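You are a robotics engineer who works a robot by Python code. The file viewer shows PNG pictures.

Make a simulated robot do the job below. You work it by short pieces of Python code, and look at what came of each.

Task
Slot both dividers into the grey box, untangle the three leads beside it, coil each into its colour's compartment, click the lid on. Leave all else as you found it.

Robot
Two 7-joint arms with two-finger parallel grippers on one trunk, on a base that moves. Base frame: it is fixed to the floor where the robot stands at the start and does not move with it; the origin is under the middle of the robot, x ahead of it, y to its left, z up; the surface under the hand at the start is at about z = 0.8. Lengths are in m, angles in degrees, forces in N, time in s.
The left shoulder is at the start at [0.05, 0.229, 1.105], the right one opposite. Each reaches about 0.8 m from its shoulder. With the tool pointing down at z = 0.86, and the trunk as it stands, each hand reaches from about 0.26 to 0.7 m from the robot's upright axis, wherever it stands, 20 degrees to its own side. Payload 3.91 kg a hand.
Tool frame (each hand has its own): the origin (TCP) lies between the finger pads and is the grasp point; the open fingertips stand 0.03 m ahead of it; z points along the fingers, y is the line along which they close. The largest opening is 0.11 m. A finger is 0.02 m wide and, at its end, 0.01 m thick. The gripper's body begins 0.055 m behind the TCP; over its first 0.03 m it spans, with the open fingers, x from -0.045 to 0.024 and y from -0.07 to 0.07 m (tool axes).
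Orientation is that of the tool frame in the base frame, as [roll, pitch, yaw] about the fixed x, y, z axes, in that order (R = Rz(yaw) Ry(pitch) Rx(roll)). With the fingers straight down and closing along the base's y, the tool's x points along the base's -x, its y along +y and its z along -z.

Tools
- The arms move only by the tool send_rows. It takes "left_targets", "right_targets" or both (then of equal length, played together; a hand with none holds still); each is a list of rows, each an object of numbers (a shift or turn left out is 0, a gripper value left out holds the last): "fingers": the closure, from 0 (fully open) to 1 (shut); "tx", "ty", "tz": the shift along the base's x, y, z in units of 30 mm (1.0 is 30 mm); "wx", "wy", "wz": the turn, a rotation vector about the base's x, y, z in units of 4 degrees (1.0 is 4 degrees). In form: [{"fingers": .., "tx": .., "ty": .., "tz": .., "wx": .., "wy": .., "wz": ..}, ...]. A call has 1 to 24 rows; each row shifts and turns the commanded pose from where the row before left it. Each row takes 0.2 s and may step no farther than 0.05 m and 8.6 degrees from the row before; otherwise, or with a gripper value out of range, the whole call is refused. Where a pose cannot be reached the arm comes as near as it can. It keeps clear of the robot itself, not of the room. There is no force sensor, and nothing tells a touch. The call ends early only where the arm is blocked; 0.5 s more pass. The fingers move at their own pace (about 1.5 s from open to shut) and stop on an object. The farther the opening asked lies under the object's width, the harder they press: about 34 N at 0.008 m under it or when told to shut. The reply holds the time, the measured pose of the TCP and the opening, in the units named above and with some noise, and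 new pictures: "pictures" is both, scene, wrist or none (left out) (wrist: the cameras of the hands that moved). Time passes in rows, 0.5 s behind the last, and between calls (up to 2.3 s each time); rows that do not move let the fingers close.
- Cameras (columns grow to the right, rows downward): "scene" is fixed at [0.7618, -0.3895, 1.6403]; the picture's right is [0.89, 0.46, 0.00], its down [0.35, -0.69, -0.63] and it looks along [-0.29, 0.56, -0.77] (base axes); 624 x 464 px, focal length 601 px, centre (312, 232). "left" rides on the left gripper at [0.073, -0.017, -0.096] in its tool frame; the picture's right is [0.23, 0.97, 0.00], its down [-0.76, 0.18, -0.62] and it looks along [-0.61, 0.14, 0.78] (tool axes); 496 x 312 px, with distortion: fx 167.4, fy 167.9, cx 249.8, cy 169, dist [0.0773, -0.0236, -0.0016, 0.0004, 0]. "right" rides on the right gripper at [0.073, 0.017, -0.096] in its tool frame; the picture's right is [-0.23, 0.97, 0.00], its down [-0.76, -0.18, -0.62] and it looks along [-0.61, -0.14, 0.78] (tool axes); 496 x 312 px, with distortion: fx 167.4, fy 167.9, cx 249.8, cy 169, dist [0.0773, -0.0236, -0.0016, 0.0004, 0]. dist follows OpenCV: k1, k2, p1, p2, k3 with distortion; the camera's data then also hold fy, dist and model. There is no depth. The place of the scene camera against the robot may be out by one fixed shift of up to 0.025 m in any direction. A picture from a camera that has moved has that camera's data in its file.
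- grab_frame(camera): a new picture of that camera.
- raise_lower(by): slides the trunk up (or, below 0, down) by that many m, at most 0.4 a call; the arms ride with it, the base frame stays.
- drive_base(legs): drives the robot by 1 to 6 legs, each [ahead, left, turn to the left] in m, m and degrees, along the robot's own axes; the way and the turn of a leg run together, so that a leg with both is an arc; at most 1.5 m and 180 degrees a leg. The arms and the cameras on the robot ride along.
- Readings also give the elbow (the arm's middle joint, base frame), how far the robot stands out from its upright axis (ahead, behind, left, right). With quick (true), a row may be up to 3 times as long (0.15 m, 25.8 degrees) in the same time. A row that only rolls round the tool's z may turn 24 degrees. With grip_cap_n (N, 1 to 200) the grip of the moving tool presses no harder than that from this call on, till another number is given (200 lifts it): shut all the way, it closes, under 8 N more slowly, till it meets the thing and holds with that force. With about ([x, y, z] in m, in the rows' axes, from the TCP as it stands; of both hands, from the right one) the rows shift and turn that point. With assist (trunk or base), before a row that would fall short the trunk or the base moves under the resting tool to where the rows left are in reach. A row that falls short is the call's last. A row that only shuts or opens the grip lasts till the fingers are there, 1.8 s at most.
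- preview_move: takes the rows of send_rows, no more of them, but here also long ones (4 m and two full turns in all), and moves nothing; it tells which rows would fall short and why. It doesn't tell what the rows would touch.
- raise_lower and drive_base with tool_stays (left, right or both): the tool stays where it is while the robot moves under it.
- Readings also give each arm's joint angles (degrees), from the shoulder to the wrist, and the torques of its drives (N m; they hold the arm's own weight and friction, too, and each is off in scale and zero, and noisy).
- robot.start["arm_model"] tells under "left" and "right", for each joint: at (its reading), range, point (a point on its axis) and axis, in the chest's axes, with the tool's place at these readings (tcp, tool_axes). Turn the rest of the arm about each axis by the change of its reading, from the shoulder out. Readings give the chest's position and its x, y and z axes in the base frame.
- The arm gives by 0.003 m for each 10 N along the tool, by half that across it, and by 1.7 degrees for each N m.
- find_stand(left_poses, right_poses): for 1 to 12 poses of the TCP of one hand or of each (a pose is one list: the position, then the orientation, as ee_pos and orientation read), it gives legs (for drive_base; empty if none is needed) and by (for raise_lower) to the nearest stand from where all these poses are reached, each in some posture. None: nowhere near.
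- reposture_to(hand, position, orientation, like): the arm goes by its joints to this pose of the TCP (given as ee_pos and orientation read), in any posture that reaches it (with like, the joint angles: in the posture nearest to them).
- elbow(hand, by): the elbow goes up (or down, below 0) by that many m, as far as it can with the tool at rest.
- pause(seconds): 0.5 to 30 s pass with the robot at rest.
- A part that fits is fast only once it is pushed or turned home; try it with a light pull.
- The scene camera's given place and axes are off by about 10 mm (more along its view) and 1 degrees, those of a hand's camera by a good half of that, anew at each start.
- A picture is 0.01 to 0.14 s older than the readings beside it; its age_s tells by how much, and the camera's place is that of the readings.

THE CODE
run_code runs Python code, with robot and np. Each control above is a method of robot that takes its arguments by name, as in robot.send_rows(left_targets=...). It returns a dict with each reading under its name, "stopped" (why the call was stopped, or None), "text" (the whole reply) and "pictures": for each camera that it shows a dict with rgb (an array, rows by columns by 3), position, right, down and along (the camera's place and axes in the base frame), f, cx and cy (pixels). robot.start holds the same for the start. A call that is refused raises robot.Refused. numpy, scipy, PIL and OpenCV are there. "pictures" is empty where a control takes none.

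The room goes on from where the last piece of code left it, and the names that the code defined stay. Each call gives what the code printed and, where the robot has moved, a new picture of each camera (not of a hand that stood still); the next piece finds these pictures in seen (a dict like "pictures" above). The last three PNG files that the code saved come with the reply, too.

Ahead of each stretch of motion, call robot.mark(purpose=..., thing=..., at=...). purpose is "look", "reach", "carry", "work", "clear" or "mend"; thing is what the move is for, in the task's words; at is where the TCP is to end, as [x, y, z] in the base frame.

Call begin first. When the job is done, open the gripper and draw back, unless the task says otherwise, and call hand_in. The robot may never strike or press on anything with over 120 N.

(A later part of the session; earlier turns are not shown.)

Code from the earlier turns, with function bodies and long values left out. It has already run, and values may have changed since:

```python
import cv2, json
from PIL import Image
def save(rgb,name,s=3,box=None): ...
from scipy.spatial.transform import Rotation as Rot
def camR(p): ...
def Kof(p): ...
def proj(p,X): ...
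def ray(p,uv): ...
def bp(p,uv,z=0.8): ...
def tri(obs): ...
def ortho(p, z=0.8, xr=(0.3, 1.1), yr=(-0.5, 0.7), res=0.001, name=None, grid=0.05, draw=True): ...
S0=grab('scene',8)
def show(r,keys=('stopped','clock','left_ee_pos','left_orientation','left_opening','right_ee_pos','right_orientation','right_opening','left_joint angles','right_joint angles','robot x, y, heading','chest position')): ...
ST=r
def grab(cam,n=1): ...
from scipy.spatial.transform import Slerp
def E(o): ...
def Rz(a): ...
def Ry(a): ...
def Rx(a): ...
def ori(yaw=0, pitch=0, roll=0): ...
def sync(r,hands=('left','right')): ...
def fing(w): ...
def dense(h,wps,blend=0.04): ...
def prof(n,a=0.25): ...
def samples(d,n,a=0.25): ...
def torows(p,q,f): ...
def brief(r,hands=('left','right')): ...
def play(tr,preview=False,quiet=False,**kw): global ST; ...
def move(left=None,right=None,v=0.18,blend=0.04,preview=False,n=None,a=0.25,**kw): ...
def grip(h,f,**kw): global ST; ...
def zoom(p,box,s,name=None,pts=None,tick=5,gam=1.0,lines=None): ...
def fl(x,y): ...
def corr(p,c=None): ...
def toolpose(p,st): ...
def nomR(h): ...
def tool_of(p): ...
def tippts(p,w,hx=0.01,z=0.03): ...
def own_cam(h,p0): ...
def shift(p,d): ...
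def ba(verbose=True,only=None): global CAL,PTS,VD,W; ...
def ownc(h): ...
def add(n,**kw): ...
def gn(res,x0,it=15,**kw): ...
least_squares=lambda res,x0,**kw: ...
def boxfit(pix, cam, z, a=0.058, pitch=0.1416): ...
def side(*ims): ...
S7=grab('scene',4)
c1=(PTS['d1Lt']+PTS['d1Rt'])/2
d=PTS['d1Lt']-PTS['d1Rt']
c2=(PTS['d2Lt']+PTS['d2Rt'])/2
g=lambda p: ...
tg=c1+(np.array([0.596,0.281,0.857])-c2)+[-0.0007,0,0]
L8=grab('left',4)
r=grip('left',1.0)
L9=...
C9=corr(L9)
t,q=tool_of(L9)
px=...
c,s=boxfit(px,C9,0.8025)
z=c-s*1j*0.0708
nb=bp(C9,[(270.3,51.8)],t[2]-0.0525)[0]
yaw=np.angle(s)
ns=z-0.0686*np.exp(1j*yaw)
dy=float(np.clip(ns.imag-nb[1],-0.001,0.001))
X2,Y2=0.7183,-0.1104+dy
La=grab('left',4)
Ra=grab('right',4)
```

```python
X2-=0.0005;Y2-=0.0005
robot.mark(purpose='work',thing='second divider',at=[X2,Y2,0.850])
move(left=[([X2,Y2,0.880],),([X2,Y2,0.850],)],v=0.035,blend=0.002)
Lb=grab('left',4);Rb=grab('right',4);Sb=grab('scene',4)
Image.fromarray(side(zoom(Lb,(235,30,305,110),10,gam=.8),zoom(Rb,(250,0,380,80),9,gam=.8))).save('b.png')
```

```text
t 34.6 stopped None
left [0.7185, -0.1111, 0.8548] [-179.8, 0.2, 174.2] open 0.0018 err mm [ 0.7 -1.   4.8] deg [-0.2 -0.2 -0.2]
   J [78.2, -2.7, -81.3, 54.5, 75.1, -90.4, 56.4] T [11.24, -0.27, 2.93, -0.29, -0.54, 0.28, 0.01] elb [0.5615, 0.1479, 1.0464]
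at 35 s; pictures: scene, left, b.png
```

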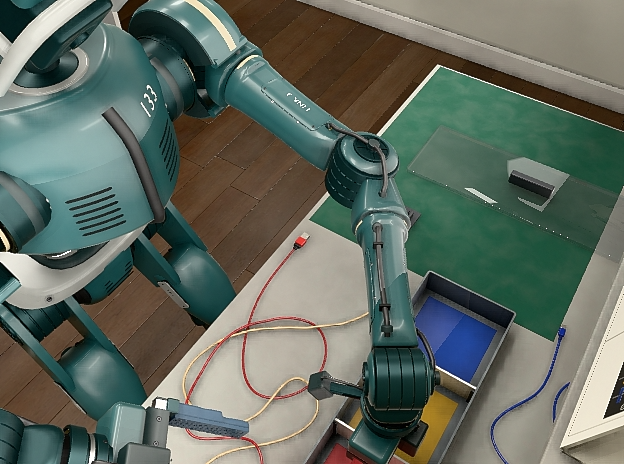

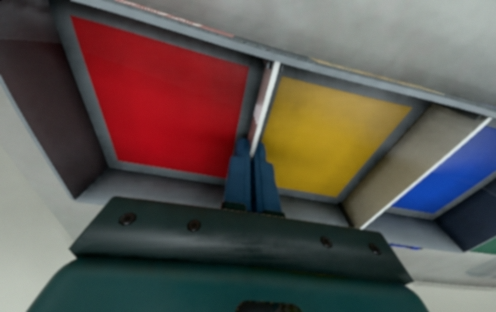

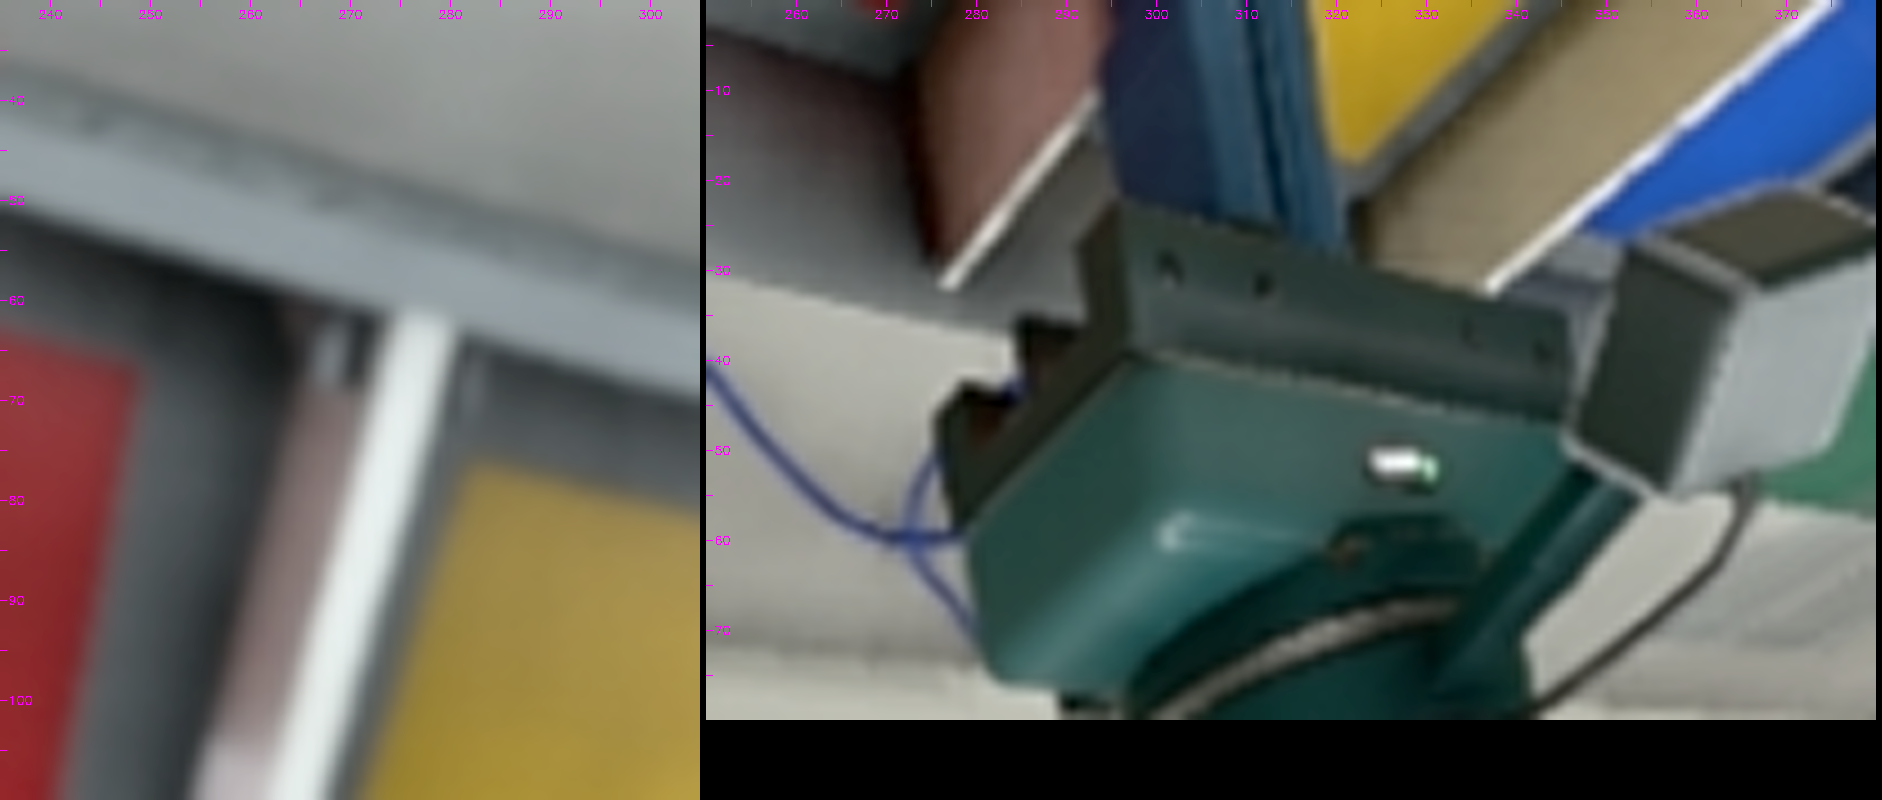

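```python
from scipy.interpolate import splprep,splev
def smooth(P,n=200):
    t,_=splprep(np.array(P).T,s=0); Q=np.array(splev(np.linspace(0,1,n),t)).T; return Q,np.linalg.norm(np.diff(Q,axis=0),axis=1).sum()
s6=lambda L:[(170+a/6,220+b/6) for a,b in L]; r4=lambda L:[(a/4,b/4) for a,b in L]
red=np.r_[bp(W['S'],s6([(830,85),(750,175),(620,330),(520,490),(468,632),(440,780),(440,920),(490,1020),(610,1070),(760,1035),(880,950),(937,780),(880,640),(720,585),(580,600),(468,632),(340,710),(210,880),(104,1080),(85,1200),(150,1302),(300,1308),(440,1305),(522,1354)]),0.802),bp(W['R1'],r4([(655,455),(610,505),(540,520),(475,522),(400,520)]),0.801)]
gold=np.r_[bp(W['S'],s6([(1375,315),(1305,420),(1200,550),(1050,615),(880,640),(640,648),(460,672),(340,710),(200,790),(100,910),(80,1000),(104,1080),(200,1185),(340,1225),(500,1180),(612,1068),(690,980),(760,945),(840,988),(885,1110),(830,1230),(700,1305),(522,1354)]),0.802),bp(W['R1'],r4([(560,330),(440,292),(305,307),(220,320)]),0.801)]
blue=np.array([(0.853,-0.27),(0.85,-0.2),(0.862,-0.15),(0.92,-0.08),(0.942,-0.03),(0.92,0.07),(0.93,0.12),(0.97,0.14),(1.01,0.11),(1.015,0.06),(0.945,-0.03),(0.90,-0.04),(0.855,-0.02),(0.845,0.0),(0.86,0.04),(0.895,0.11),(0.896,0.21)])
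for n,P in (('red',red),('gold',gold),('blue',blue)): print(n,smooth(P[:,:2])[1],P[:2].round(4).tolist(),P[-3:].round(4).tolist())
AM=robot.start['arm_model']
def fk(h,q,chest=None):
    m=AM[h]; R=np.eye(3); t=np.zeros(3); pts=[];ax=[]
    for i in range(7):
        p=R@m['point'][i]+t; a=R@m['axis'][i]; a=a/np.linalg.norm(a); pts.append(p); ax.append(a)
        Q=Rot.from_rotvec(a*np.radians(q[i]-m['at'][i])).as_matrix(); R=Q@R; t=Q@(t-p)+p
    cp,cR=chest or CH
    return cp+cR@(R@m['tcp']+t),cR@R@np.array(m['tool_axes']).T,cp+np.array(pts)@cR.T,np.array(ax)@cR.T
def chest_of(r): return np.array(r['chest position']),np.array(r['chest axes']).T
CH=chest_of(ST); print(CH,ST['trunk travel left (down, up)'])
for h in('left','right'):
    p,R,pts,_=fk(h,ST[h+'_joint angles']); print(p,ST[h+'_ee_pos'],Rot.from_matrix(R).as_euler('xyz',degrees=True),ST[h+'_orientation'],pts[3])
import os,shutil
print(os.cpu_count(),shutil.which('gcc'),shutil.which('cc'))
```

```text
red 1.0710835503948068 [[0.4585, 0.1899, 0.802], [0.4533, 0.1503, 0.802]] [[0.5929, -0.2485, 0.801], [0.5857, -0.2729, 0.801], [0.5762, -0.2992, 0.801]]
gold 0.9536980890967861 [[0.6299, 0.1855, 0.802], [0.626, 0.1446, 0.802]] [[0.519, -0.2202, 0.801], [0.5092, -0.2647, 0.801], [0.5034, -0.2943, 0.801]]
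blue 1.0347290355356382 [[0.853, -0.27], [0.85, -0.2]] [[0.86, 0.04], [0.895, 0.11], [0.896, 0.21]]
(array([ 0.1901, -0.0095,  1.1058]), array([[ 9.945e-01,  1.047e-01, -1.100e-03],
       [-1.047e-01,  9.945e-01,  2.000e-04],
       [ 1.200e-03,  0.000e+00,  1.000e+00]])) [-0.325, 0.178]
[ 0.71861044 -0.11005498  0.85396209] [0.7185, -0.1111, 0.8548] [-1.79848068e+02  1.14699372e-01  1.74153345e+02] [-179.8, 0.2, 174.2] [0.5614247  0.14709309 1.0460007 ]
[ 0.61926369 -0.29934728  1.08128643] [0.6193, -0.3004, 1.0808] [ 179.66473208   55.02882814 -150.55440075] [179.6, 55.0, -150.7] [ 0.25564468 -0.55055706  1.10105445]
2 None None
at 35 s; pictures: none, as the robot has not moved
```

```python
def ik(h,q,p,Q,chest,it=40):
    q=np.array(q,float); lo,hi=np.array(AM[h]['range']).T
    for i in range(it):
        x,R,pts,ax=fk(h,q,chest)
        e=np.r_[p-x,0.25*(Q*Rot.from_matrix(R).inv()).as_rotvec()]
        if np.linalg.norm(e)<2e-4: break
        J=np.r_[np.cross(ax,x-pts).T,0.25*ax.T]
        w=np.ones(7)
        for k in range(3):
            Jw=J*w; dq=np.degrees(w*(Jw.T@np.linalg.solve(Jw@Jw.T+1e-4*np.eye(6),e)))
            m=np.where(dq>0,hi-q,q-lo); w=np.clip(m/15,0.01,1)
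        q=np.clip(q+dq*min(1,10/max(abs(dq).max(),1e-9)),lo,hi)
    return q,np.linalg.norm(e[:3]),np.degrees(np.linalg.norm(e[3:])/0.25)
def track(h,q,wps,chest,n=6,p0=None):
    x,R,_,_=fk(h,q,chest); Q=Rot.from_matrix(R)
    for p1,Q1 in wps:
        sl=Slerp([0,1],Rot.concatenate([Q,Q1])); worst=0
        for u in np.linspace(0,1,n+1)[1:]:
            q,ep,er=ik(h,q,x+(np.array(p1)-x)*u,sl(u),chest); worst=max(worst,ep+er*0.004)
        x,Q=np.array(p1),Q1; print(np.round(p1,3),q.round(0),'elb',fk(h,q,chest)[2][3].round(2),'err',round(worst,4))
    return q
CHU=(CH[0]+[0,0,0.177],CH[1])
q=track('right',ST['right_joint angles'],[([0.60,-0.30,0.98],ori(-40,20)),([0.581,-0.287,0.9],ori(-110)),([0.581,-0.287,0.83],ori(-110)),([0.58,-0.2,1.12],ori(-80,10))],CH)
q=track('right',q,[([0.59,-0.14,1.5],ori(-40,70)),([0.60,-0.14,1.75],ori(-10,115)),([0.60,-0.17,1.93],ori(0,140)),([0.66,-0.18,1.91],ori(0,135)),([0.70,-0.18,1.85],ori(0,125)),([0.73,-0.18,1.7],ori(0,100)),([0.73,-0.18,1.5],ori(0,55)),([0.73,-0.18,1.3],ori(-20,10)),([0.73,-0.18,1.2],ori(-110,0)),([0.73,-0.18,1.1],ori(-200,0)),([0.73,-0.18,1.0],ori(-270,0)),([0.73,-0.18,0.85],ori(-310,0))],CHU)
```

```text
[ 0.6  -0.3   0.98] [  82.   54.  -70.  120. -108.  107.  -85.] elb [ 0.39 -0.5   1.08] err 0.0001
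[ 0.581 -0.287  0.9  ] [ 68.  54. -66. 113. -99. 100. -20.] elb [ 0.38 -0.5   1.04] err 0.0
[ 0.581 -0.287  0.83 ] [  61.   54.  -71.  111. -107.   92.  -22.] elb [ 0.37 -0.5   1.02] err 0.0
[ 0.58 -0.2   1.12] [114.  34. -83. 101. -71. 114. -36.] elb [ 0.44 -0.42  1.22] err 0.0001
[ 0.59 -0.14  1.5 ] [ 154.   13. -102.   99.  -96.  110.  -81.] elb [ 0.35 -0.31  1.56] err 0.0001
[ 0.6  -0.14  1.75] [ 160.   24. -100.   89. -136.   69. -102.] elb [ 0.31 -0.36  1.56] err 0.0
[ 0.6  -0.17  1.93] [ 156.   14.  -96.   50. -154.   33. -101.] elb [ 0.34 -0.31  1.56] err 0.0001
[ 0.66 -0.18  1.91] [ 151.   11.  -98.   41. -149.   27. -105.] elb [ 0.36 -0.3   1.55] err 0.0002
[ 0.7  -0.18  1.85] [ 149.   15. -100.   51. -141.   33. -108.] elb [ 0.37 -0.32  1.54] err 0.0003
[ 0.73 -0.18  1.7 ] [ 148.   25. -103.   75. -122.   49. -115.] elb [ 0.36 -0.37  1.53] err 0.0
[ 0.73 -0.18  1.5 ] [ 142.   27. -103.   81.  -88.   71. -130.] elb [ 0.38 -0.39  1.5 ] err 0.0
[ 0.73 -0.18  1.3 ] [ 124.   18. -109.   67.  -66.   91. -121.] elb [ 0.46 -0.35  1.45] err 0.0
[ 0.73 -0.18  1.2 ] [ 119.   16. -121.   68.  -56.   82.  -35.] elb [ 0.48 -0.34  1.42] err 0.0001
[ 0.73 -0.18  1.1 ] [ 117.   11. -137.   72.  -48.   64.   53.] elb [ 0.49 -0.32  1.41] err 0.0001
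[ 0.73 -0.18  1.  ] [ 107.    7. -143.   69.  -48.   54.  123.] elb [ 0.51 -0.3   1.36] err 0.0
[ 0.73 -0.18  0.85] [  84.    2. -144.   49.  -52.   47.  158.] elb [ 0.52 -0.27  1.23] err 0.0
at 35 s; pictures: none, as the robot has not moved
```

```python
robot.mark(purpose='clear',thing='second divider',at=[X2,Y2,0.91])
move(left=[([X2,Y2,0.8545],None,fing(0.028))],n=3,quiet=True)
robot.mark(purpose='reach',thing='red lead',at=[0.581,-0.287,0.89])
move(left=[([X2,Y2,0.92],),([0.715,0.06,0.97],ori(-96,14),0.0)],right=[([0.59,-0.295,0.98],ori(-55,12),fing(0.06)),([0.581,-0.287,0.89],ori(-110),fing(0.036))],v=0.2,blend=0.04)
Lc=grab('left',4);Rc=grab('right',6);Sc=grab('scene',4)
zoom(Rc,(0,0,496,230),4,'a.png',gam=.9);zoom(Lc,(0,0,496,230),4,'b.png',gam=.9);
```

```text
t 42.3 stopped None
left [0.7164, 0.0599, 0.9704] [-179.8, 14.0, 84.0] open 0.1072 err mm [ 1.4 -0.1  0.4] deg [ 0.   0.2 -0. ]
   J [83.4, 33.3, -70.7, 86.1, 92.1, -94.2, -37.6] T [15.52, 0.57, 6.54, 0.79, 0.15, 0.06, 0.05] elb [0.5475, 0.3396, 1.0766]
right [0.5821, -0.2858, 0.8892] [179.9, 0.2, 69.8] open 0.0358 err mm [ 1.1  1.2 -0.8] deg [-0.2 -0.  -0.2]
   J [77.6, 55.5, -79.2, 113.4, -96.4, 93.5, -18.8] T [9.61, 1.61, 8.43, -0.88, -0.24, 0.06, 0.11] elb [0.3788, -0.5053, 1.0631]
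at 42 s; pictures: scene, right, left, a.png, b.png
```

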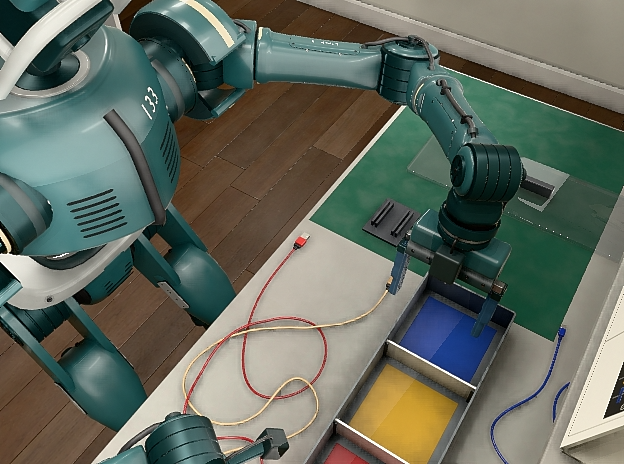

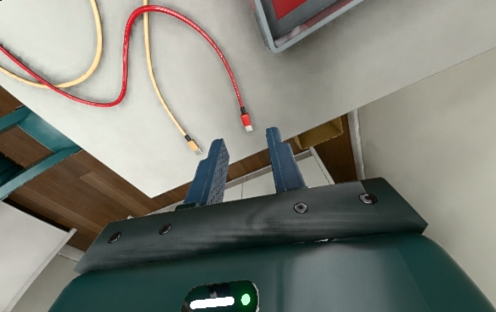

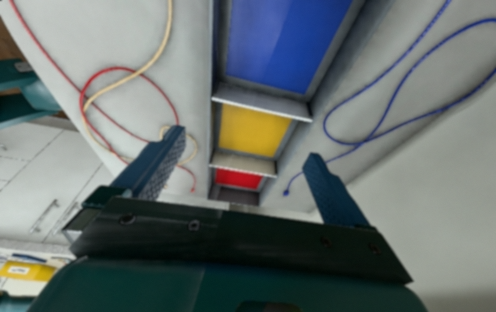

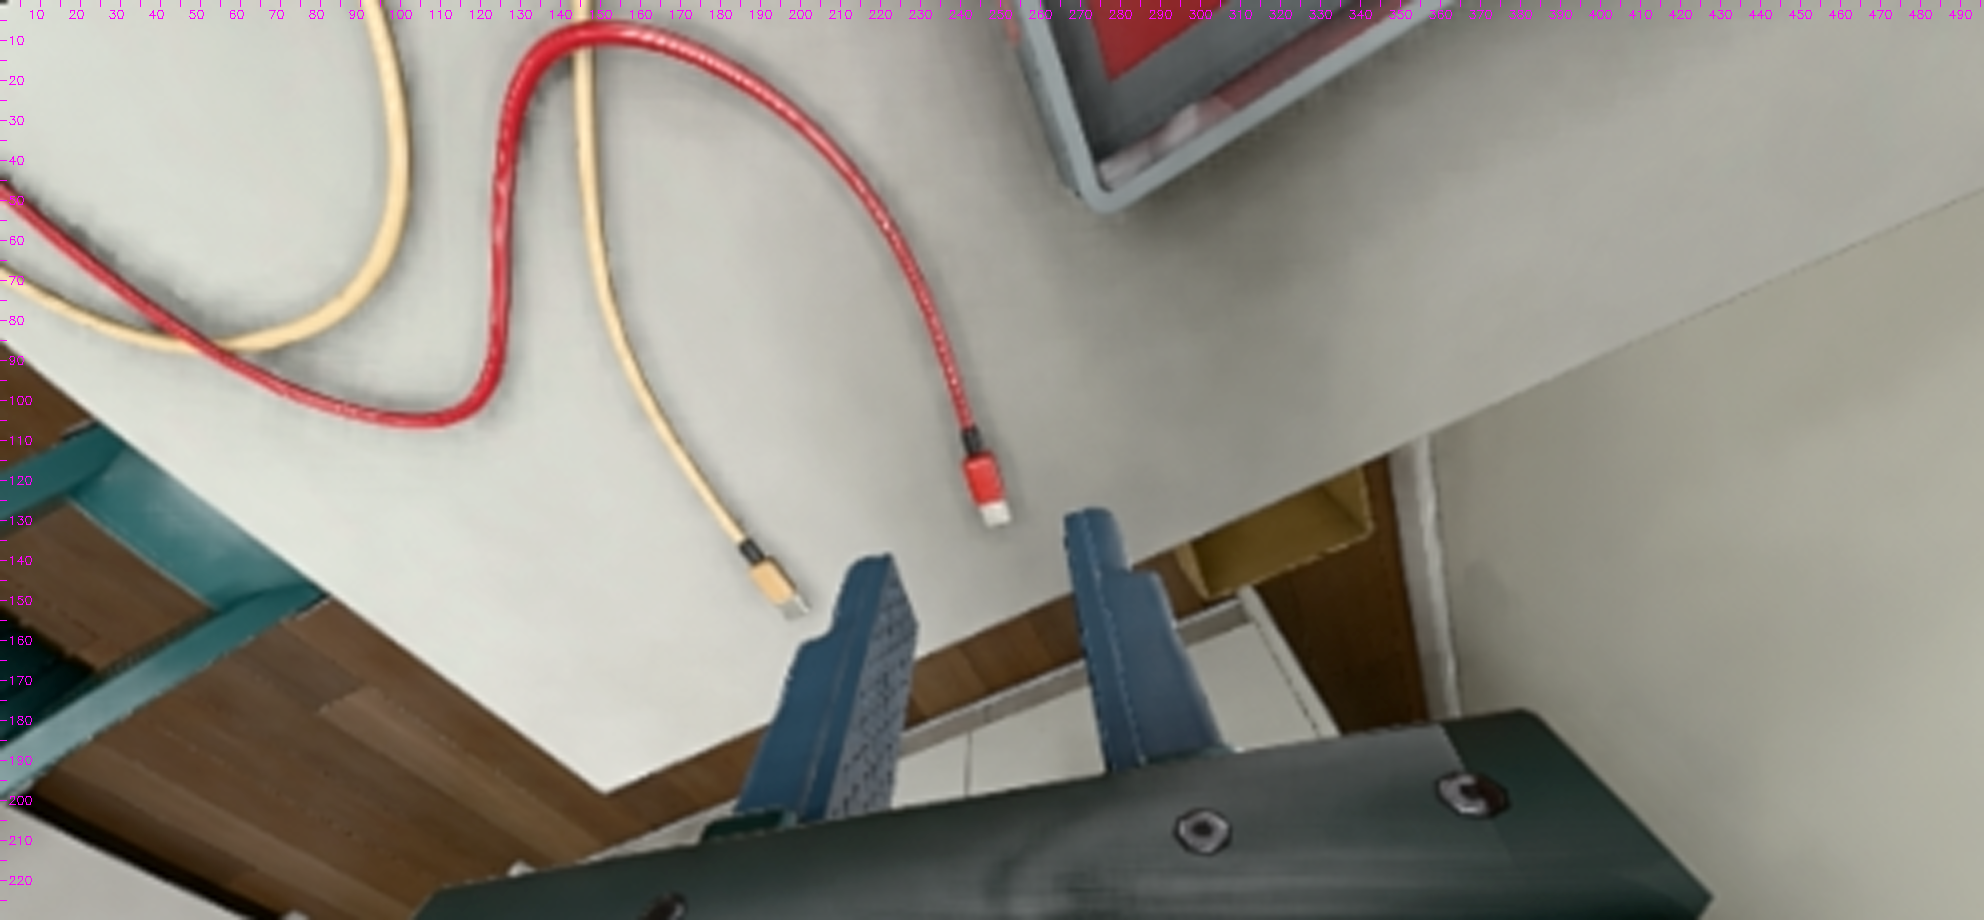

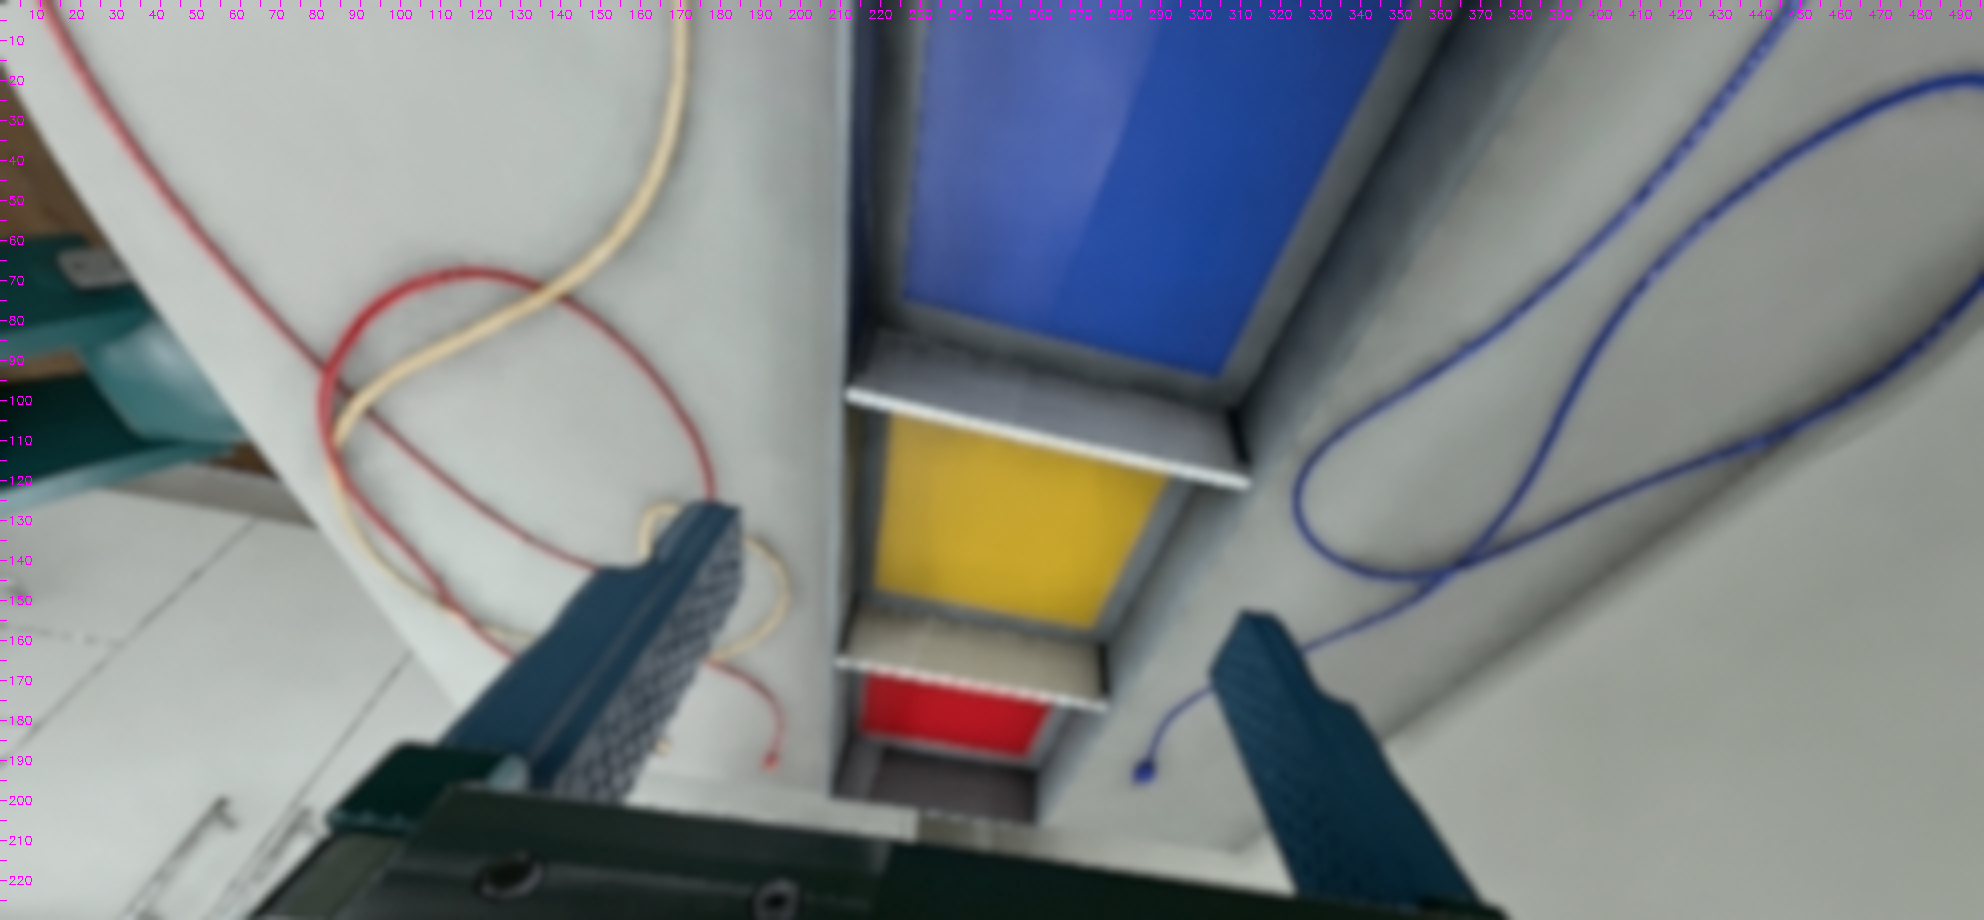

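```python
C=corr(Rc); t,q=tool_of(Rc); print(t)
print(bp(C,r4([(983,478),(997,522),(970,430),(962,460),(996,455)]),0.803).round(4))
print('plug',tri([(C,(983/4,478/4)),(W['R1'],(435/4,522/4))]))
print('gold plug',tri([(C,(770/4,580/4)),(W['R1'],(268/4,312/4))]))
print('table corner',tri([(C,(605/4,795/4)),(W['R0'],(133/3,345/3))]))
print('box corner',tri([(C,(1100/4,203/4)),(W['R1'],(577/4,666/4))]))
print('redFR',tri([(C,(1111/4,84/4)),(C9,(475/4,63/4))]))
# height of the red lead along its last stretch
from scipy.optimize import minimize_scalar
cur=smooth(r4([(340,0),(360,90),(420,165),(520,235),(600,297),(660,385),(655,455),(610,505),(540,520),(475,522)]),400)[0]
for uv in r4([(300,400),(420,420),(490,385),(502,280),(505,170),(525,80),(600,35),(700,62),(800,130),(880,220),(940,340)]):
    zs=np.arange(0.795,0.85,0.0005); e=[np.linalg.norm(cur-proj(W['R1'],bp(C,[uv],z))[0],axis=1).min() for z in zs]
    z=zs[np.argmin(e)]; print(bp(C,[uv],z).round(3),round(min(e),2))
```

```text
[ 0.58129544 -0.28634041  0.88954712]
[[ 0.5796 -0.2872  0.803 ]
 [ 0.5756 -0.3006  0.803 ]
 [ 0.584  -0.2743  0.803 ]
 [ 0.5775 -0.2797  0.803 ]
 [ 0.5862 -0.2838  0.803 ]]
plug (array([ 0.58013943, -0.286946  ,  0.80216814]), [0.0009, 0.0009])
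gold plug (array([ 0.50587972, -0.27751202,  0.80208527]), [0.0012, 0.0012])
table corner (array([ 0.3774544 , -0.31395634,  0.79828726]), [0.002, 0.002])
box corner (array([ 0.63489236, -0.24363188,  0.8458142 ]), [0.0022, 0.0022])
redFR (array([ 0.64889259, -0.23523555,  0.79331229]), [0.0012, 0.0012])
[[ 0.462 -0.182  0.821]] 4.38
[[ 0.464 -0.196  0.802]] 0.24
[[ 0.487 -0.2    0.802]] 0.07
[[ 0.51  -0.188  0.8  ]] 0.16
[[ 0.53  -0.176  0.799]] 0.14
[[ 0.546 -0.17   0.799]] 0.21
[[ 0.564 -0.173  0.797]] 0.07
[[ 0.588 -0.195  0.838]] 0.05
[[ 0.592 -0.207  0.82 ]] 0.05
[[ 0.594 -0.226  0.809]] 0.17
[[ 0.59  -0.252  0.803]] 0.2
at 42 s; pictures: none, as the robot has not moved
```

```python
robot.mark(purpose='reach',thing='red lead',at=[0.5797,-0.2875,0.829])
move(right=[([0.5797,-0.2875,0.829],ori(-108),fing(0.026))],v=0.08)
grip('right',1.0)
Rd=grab('right',4)
zoom(Rd,(170,60,330,200),8,'a.png',gam=.9);
```

```text
t 44.0 stopped None
right [0.5782, -0.2878, 0.8298] [180.0, 0.1, 71.9] open 0.0266 err mm [-1.5 -0.3  0.8] deg [-0.1  0.  -0.1]
   J [71.2, 55.1, -82.5, 111.8, -103.0, 86.7, -21.5] T [8.76, 1.1, 7.1, -0.09, -0.5, -0.03, 0.08] elb [0.3728, -0.5023, 1.0447]
t 44.8 stopped None
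right [0.5782, -0.2876, 0.8298] [180.0, 0.1, 71.9] open 0.0083 err mm [-1.5 -0.1  0.8] deg [-0.1  0.  -0.1]
   J [71.1, 55.1, -82.5, 111.9, -103.0, 86.6, -21.5] T [8.72, 1.07, 6.64, -0.57, -0.33, 0.13, 0.1] elb [0.3728, -0.5023, 1.0447]
at 45 s; pictures: scene, right, a.png
```

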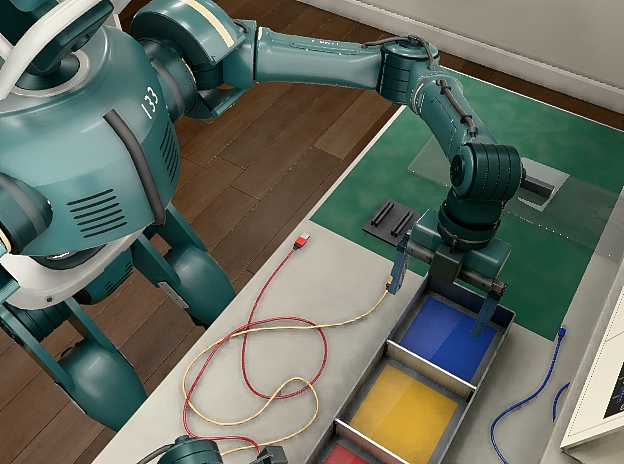

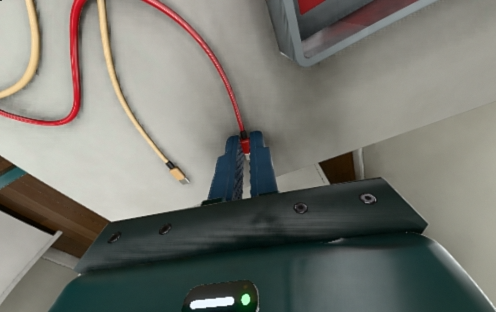

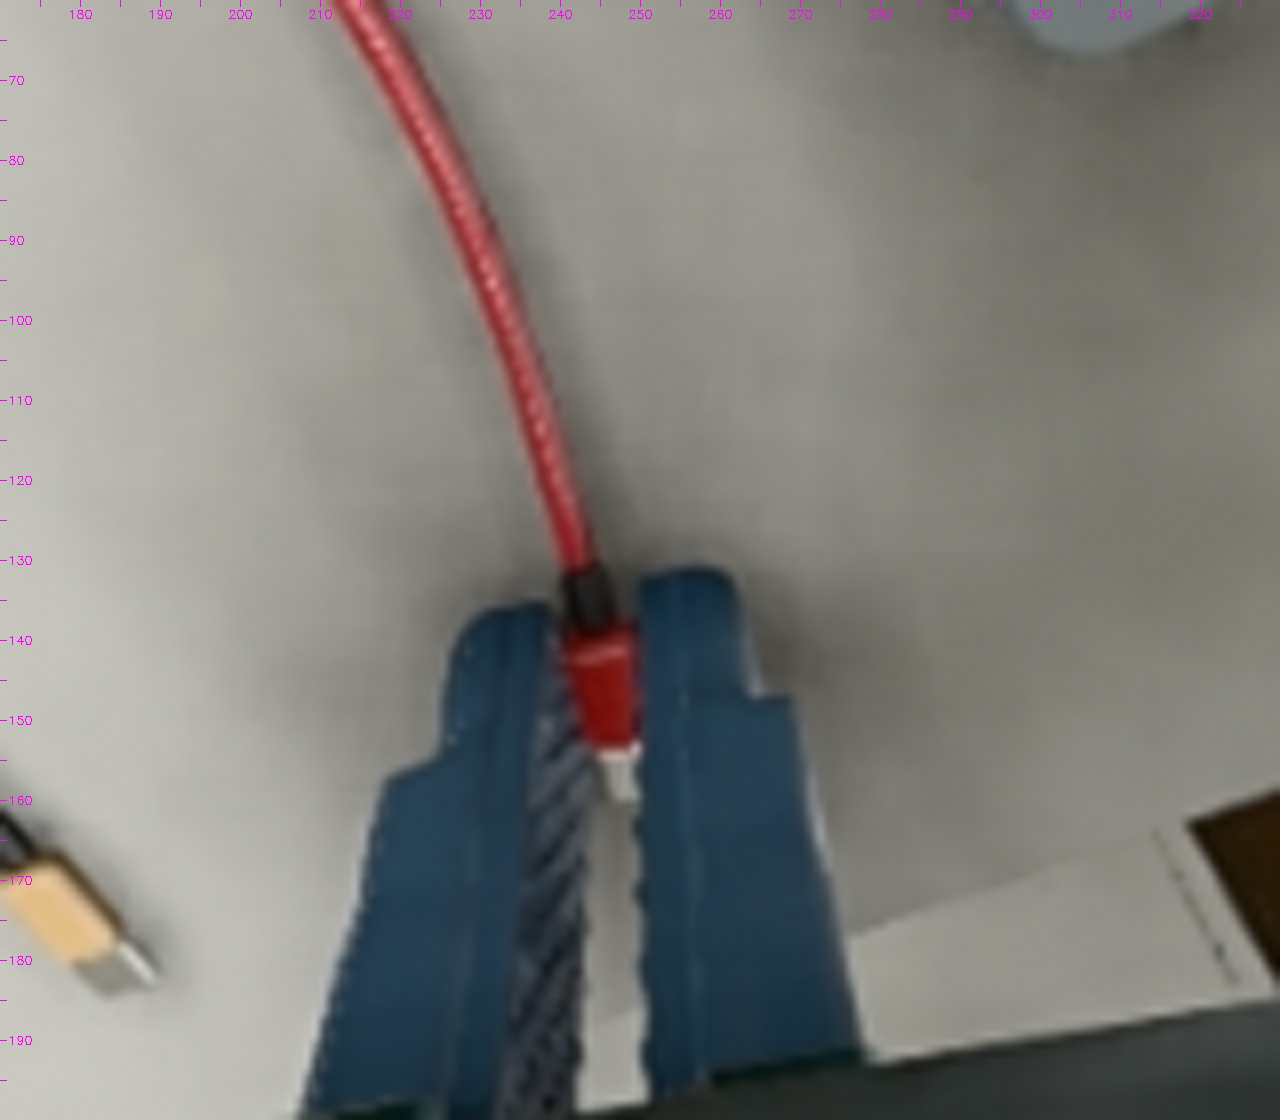

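```python
robot.mark(purpose='work',thing='red lead: untangle',at=[0.56,-0.19,1.09])
move(right=[([0.578,-0.283,0.88],),([0.56,-0.19,1.09],ori(-80,15))],v=0.14,blend=0.03)
Le=grab('left',4);Re=grab('right',4);Se=grab('scene',4)
zoom(Re,(0,0,496,230),4,'a.png',gam=.9);zoom(Le,(0,0,330,230),5,'b.png',gam=.9);
```

```text
t 48.0 stopped None
right [0.5609, -0.1896, 1.0908] [180.0, 15.0, 100.1] open 0.0083 err mm [0.9 0.4 0.8] deg [-0.   0.   0.1]
   J [124.7, 32.1, -98.3, 108.4, -67.1, 103.7, -32.6] T [9.56, -1.98, 7.25, -4.98, -0.51, 0.57, 0.03] elb [0.4247, -0.4141, 1.2589]
at 48 s; pictures: scene, right, a.png, b.png
```

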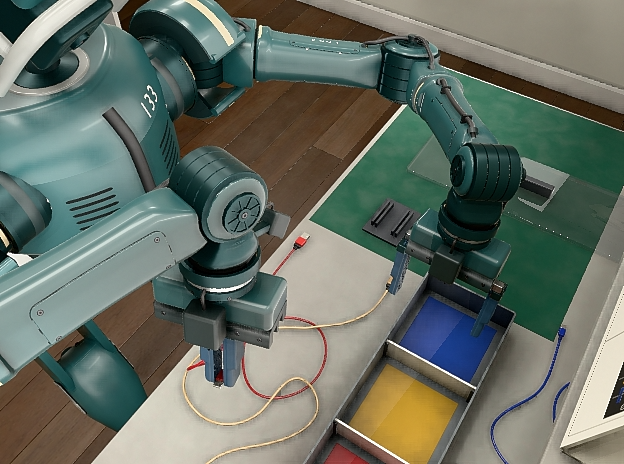

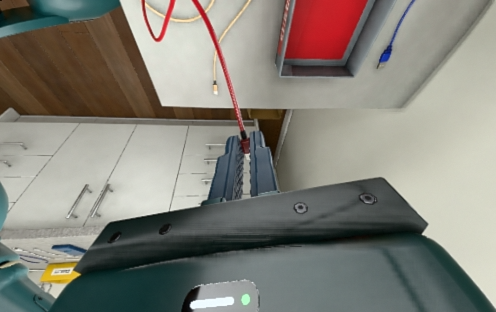

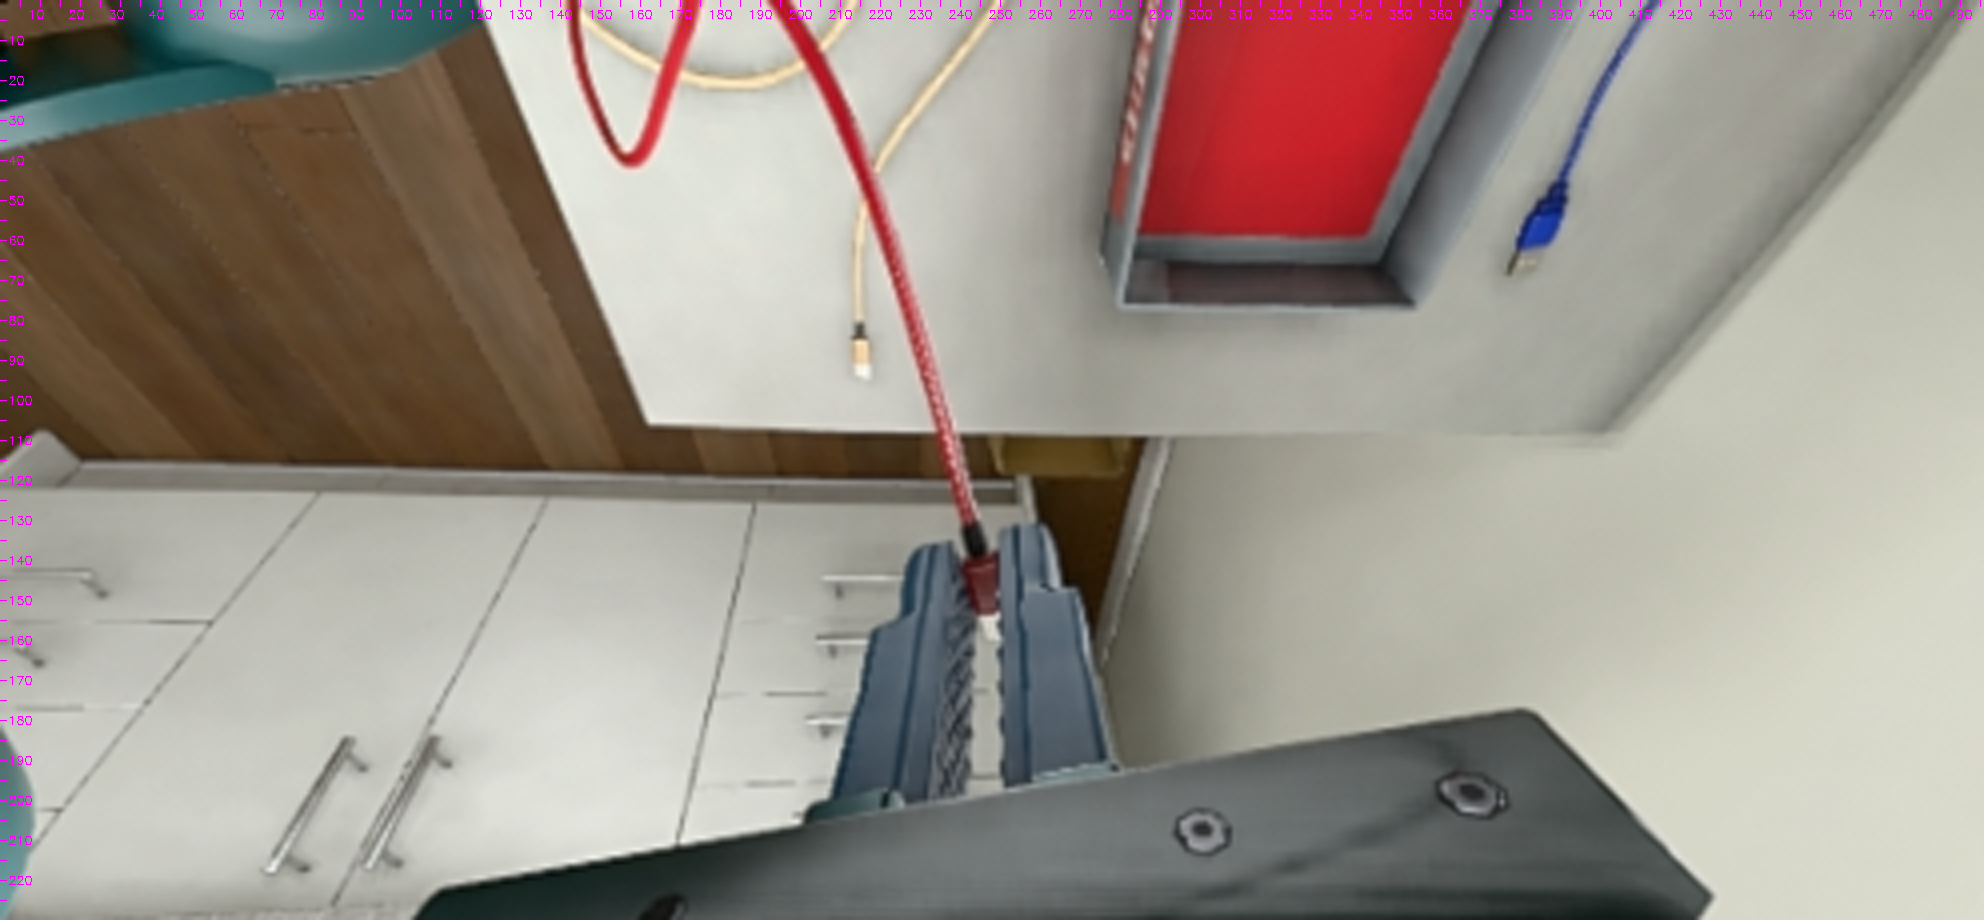

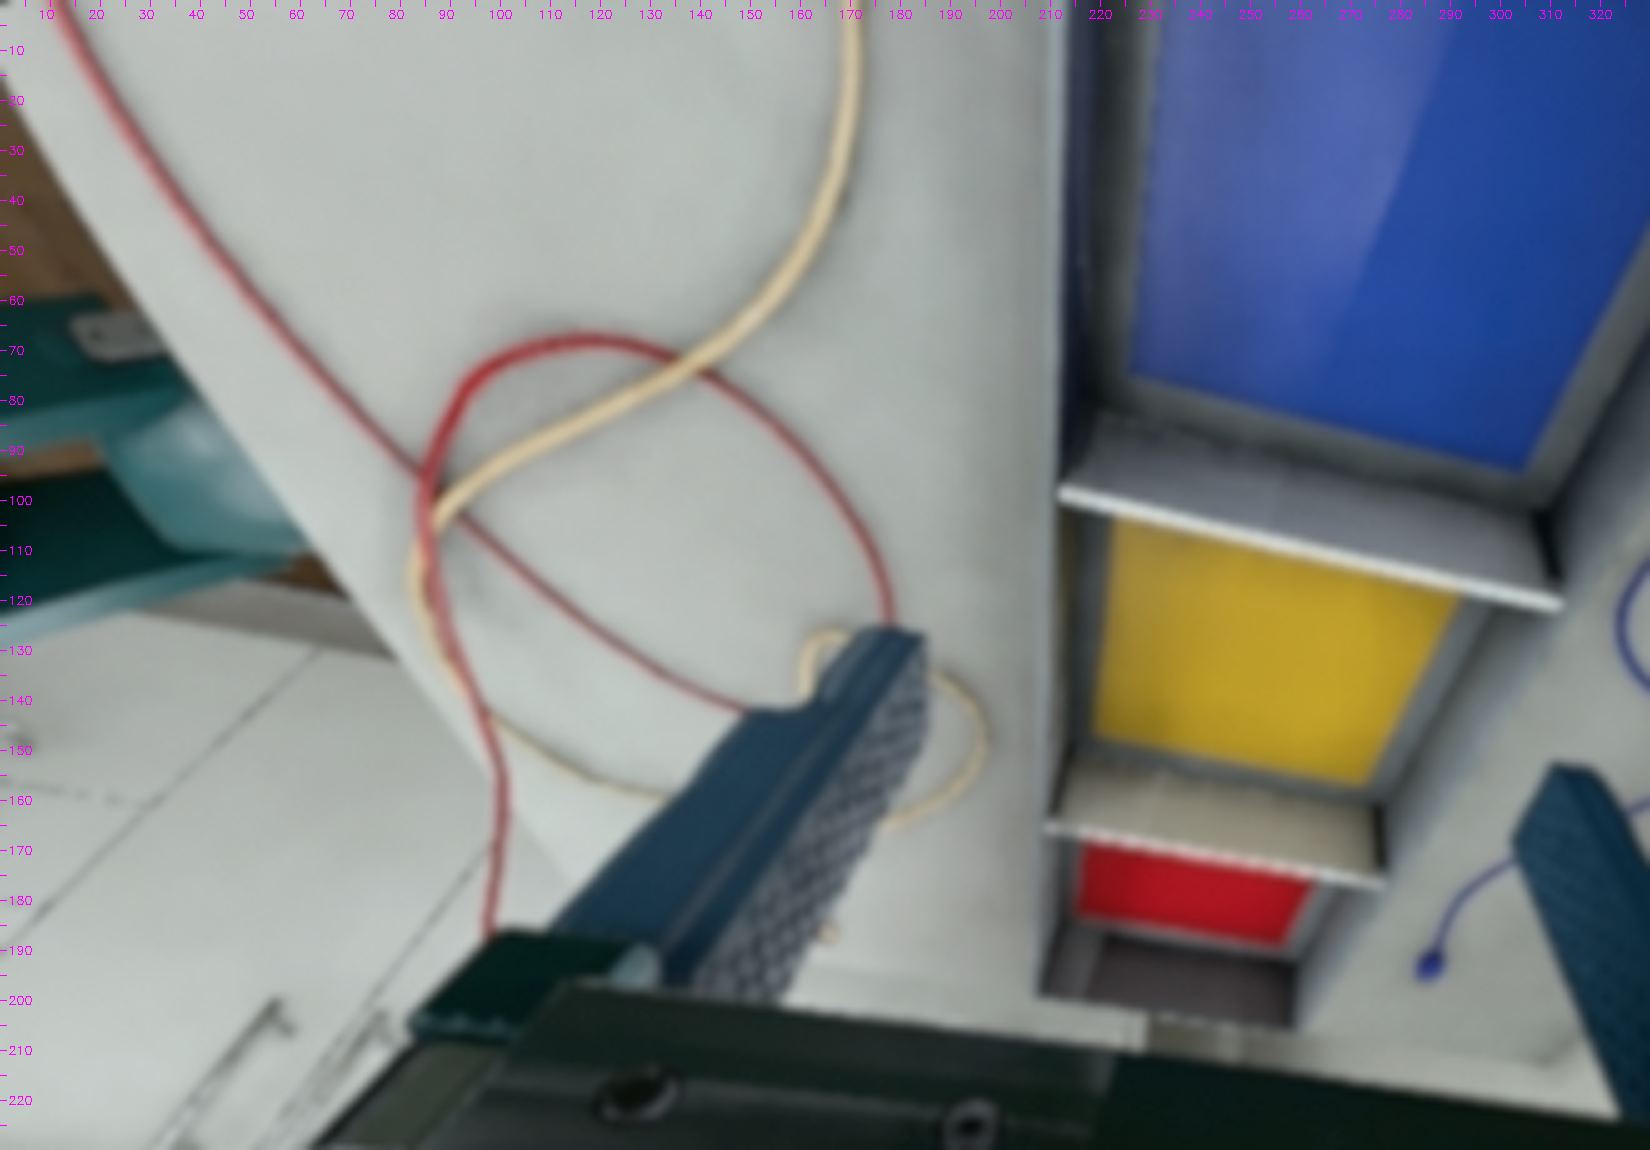

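```python
zoom(Se,(140,260,360,464),7,'a.png',gam=.9);
CR=corr(Re);CL=corr(Le)
curL=smooth([(x/5,y/5) for x,y in [(680,362),(560,341),(470,385),(428,480),(432,560),(465,670),(500,780),(497,880),(488,940)]],400)[0]
for uv in r4([(575,10),(590,95),(630,163),(665,95),(690,10)]):
    zs=np.arange(0.795,1.1,0.001); e=[np.linalg.norm(curL-proj(CL,bp(CR,[uv],z))[0],axis=1).min() for z in zs]
    z=zs[np.argmin(e)]; print(bp(CR,[uv],z).round(3),round(min(e),2))
```

```text
[[ 0.45  -0.141  0.868]] 0.03
[[ 0.451 -0.157  0.887]] 1.62
[[ 0.454 -0.175  0.884]] 10.09
[[ 0.477 -0.156  0.896]] 14.28
[[ 0.494 -0.137  0.906]] 16.1
at 48 s; pictures: a.png
```

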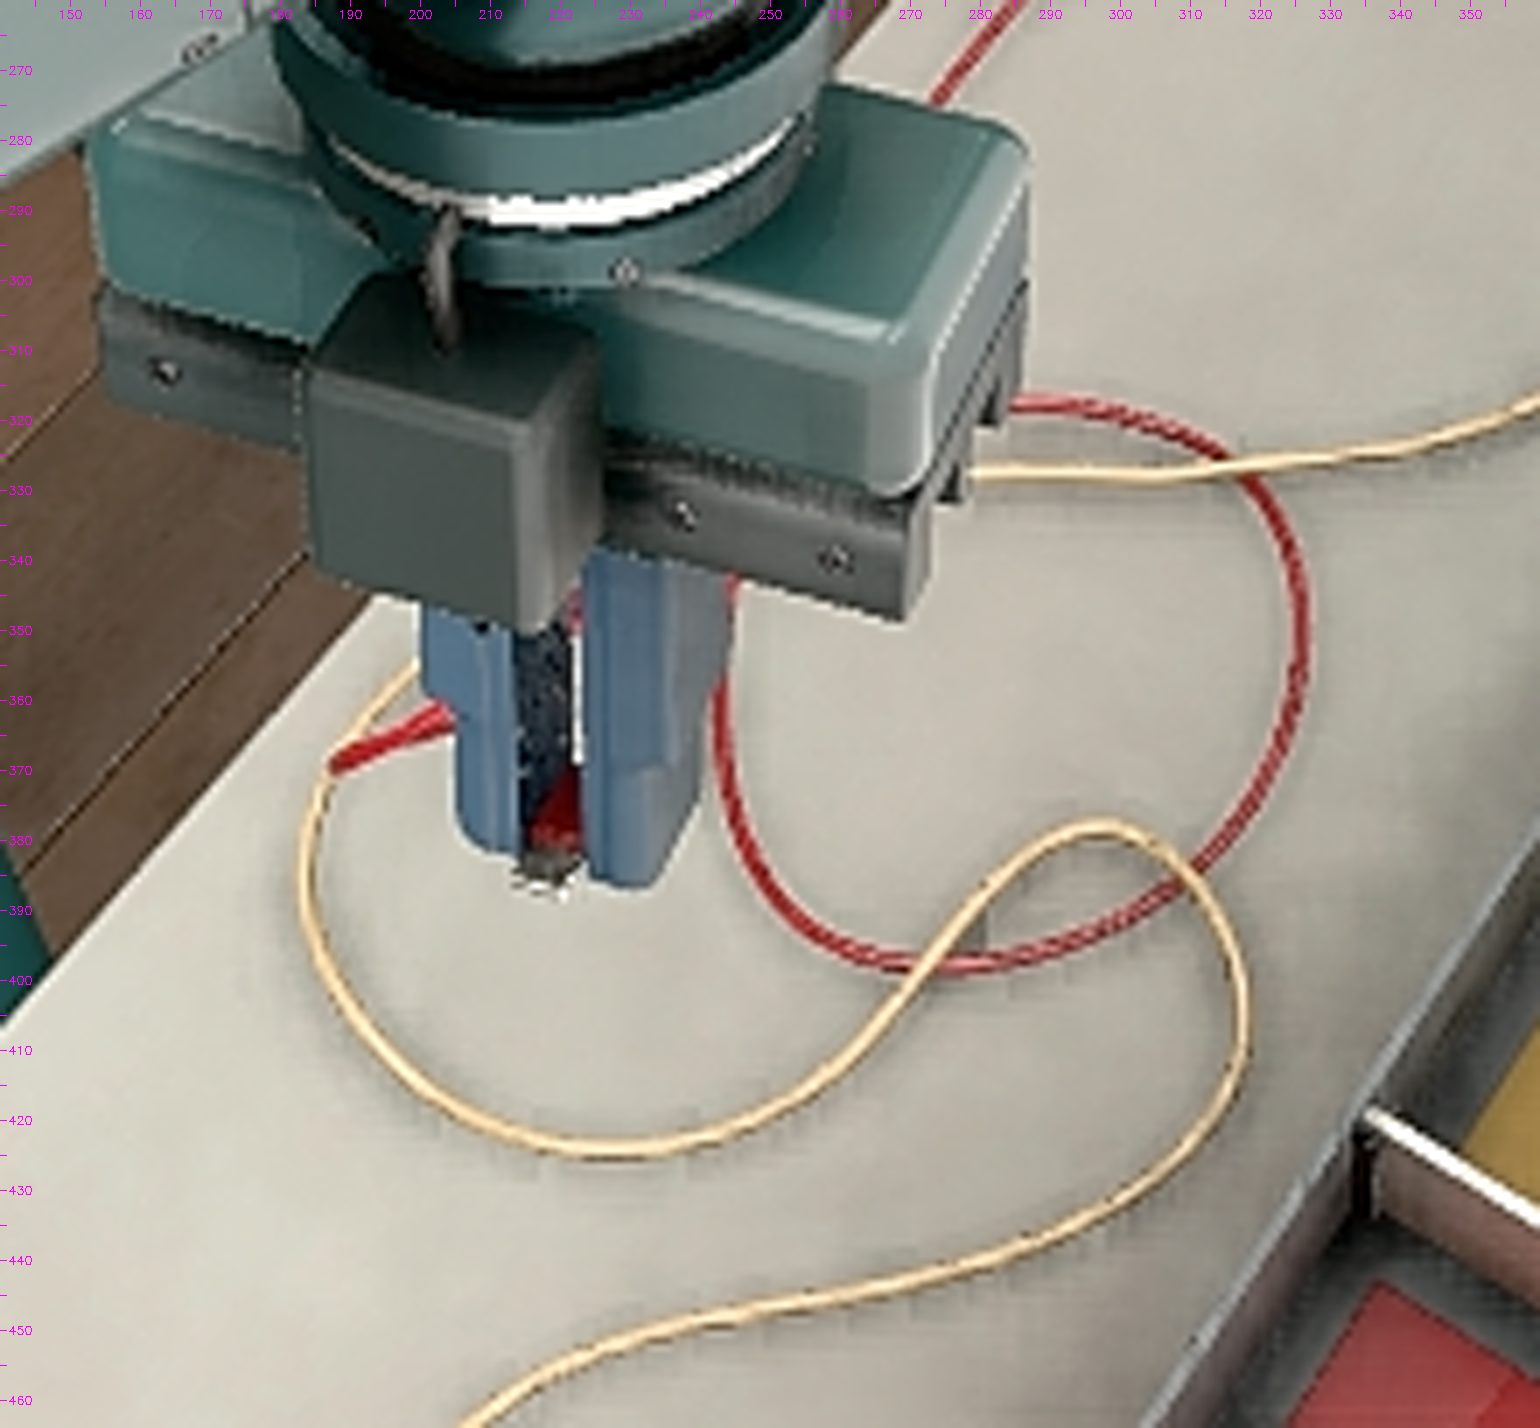

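```python
robot.mark(purpose='work',thing='red lead: untangle',at=[0.56,-0.19,1.265])
r=robot.raise_lower(by=0.175,tool_stays='left'); ST=r; print(r['text'])
sync(r)
Lf=grab('left',3);Rf=grab('right',3);Sf=grab('scene',3)
zoom(Sf,(100,180,460,464),5,'a.png',gam=.9);zoom(Lf,(0,0,330,230),4,'b.png',gam=.9);
```

```text
clock: 51.2
left_ee_pos: [0.7167, 0.0601, 0.9705]
left_orientation: [-179.8, 14.0, 84.1]
left_opening: 0.1072
left_joint angles: [66.7, 32.5, -77.4, 81.9, 80.5, -76.7, -43.7]
left_joint torques: [15.07, 0.86, 6.36, 1.93, 0.13, 0.03, 0.06]
left_elbow: [0.5319, 0.3376, 1.1767]
right_ee_pos: [0.5604, -0.1893, 1.2642]
right_orientation: [180.0, 15.0, 100.1]
right_opening: 0.0083
right_joint angles: [125.6, 31.9, -99.5, 108.4, -66.7, 102.9, -32.9]
right_joint torques: [10.34, -1.19, 7.09, -5.88, -0.31, 0.6, 0.05]
right_elbow: [0.4255, -0.4154, 1.4367]
trunk travel left (down, up): [-0.5, 0.003]
robot x, y, heading: [0.1913, -0.0139, -6.0]
stands out: [0.585, 0.295, 0.448, 0.437]
chest position: [0.1903, -0.0103, 1.2796]
chest axes: [[0.9945, -0.1047, 0.0001], [0.1047, 0.9945, 0.0], [-0.0001, 0.0, 1.0]]
at 51 s; pictures: scene, right, a.png, b.png
```

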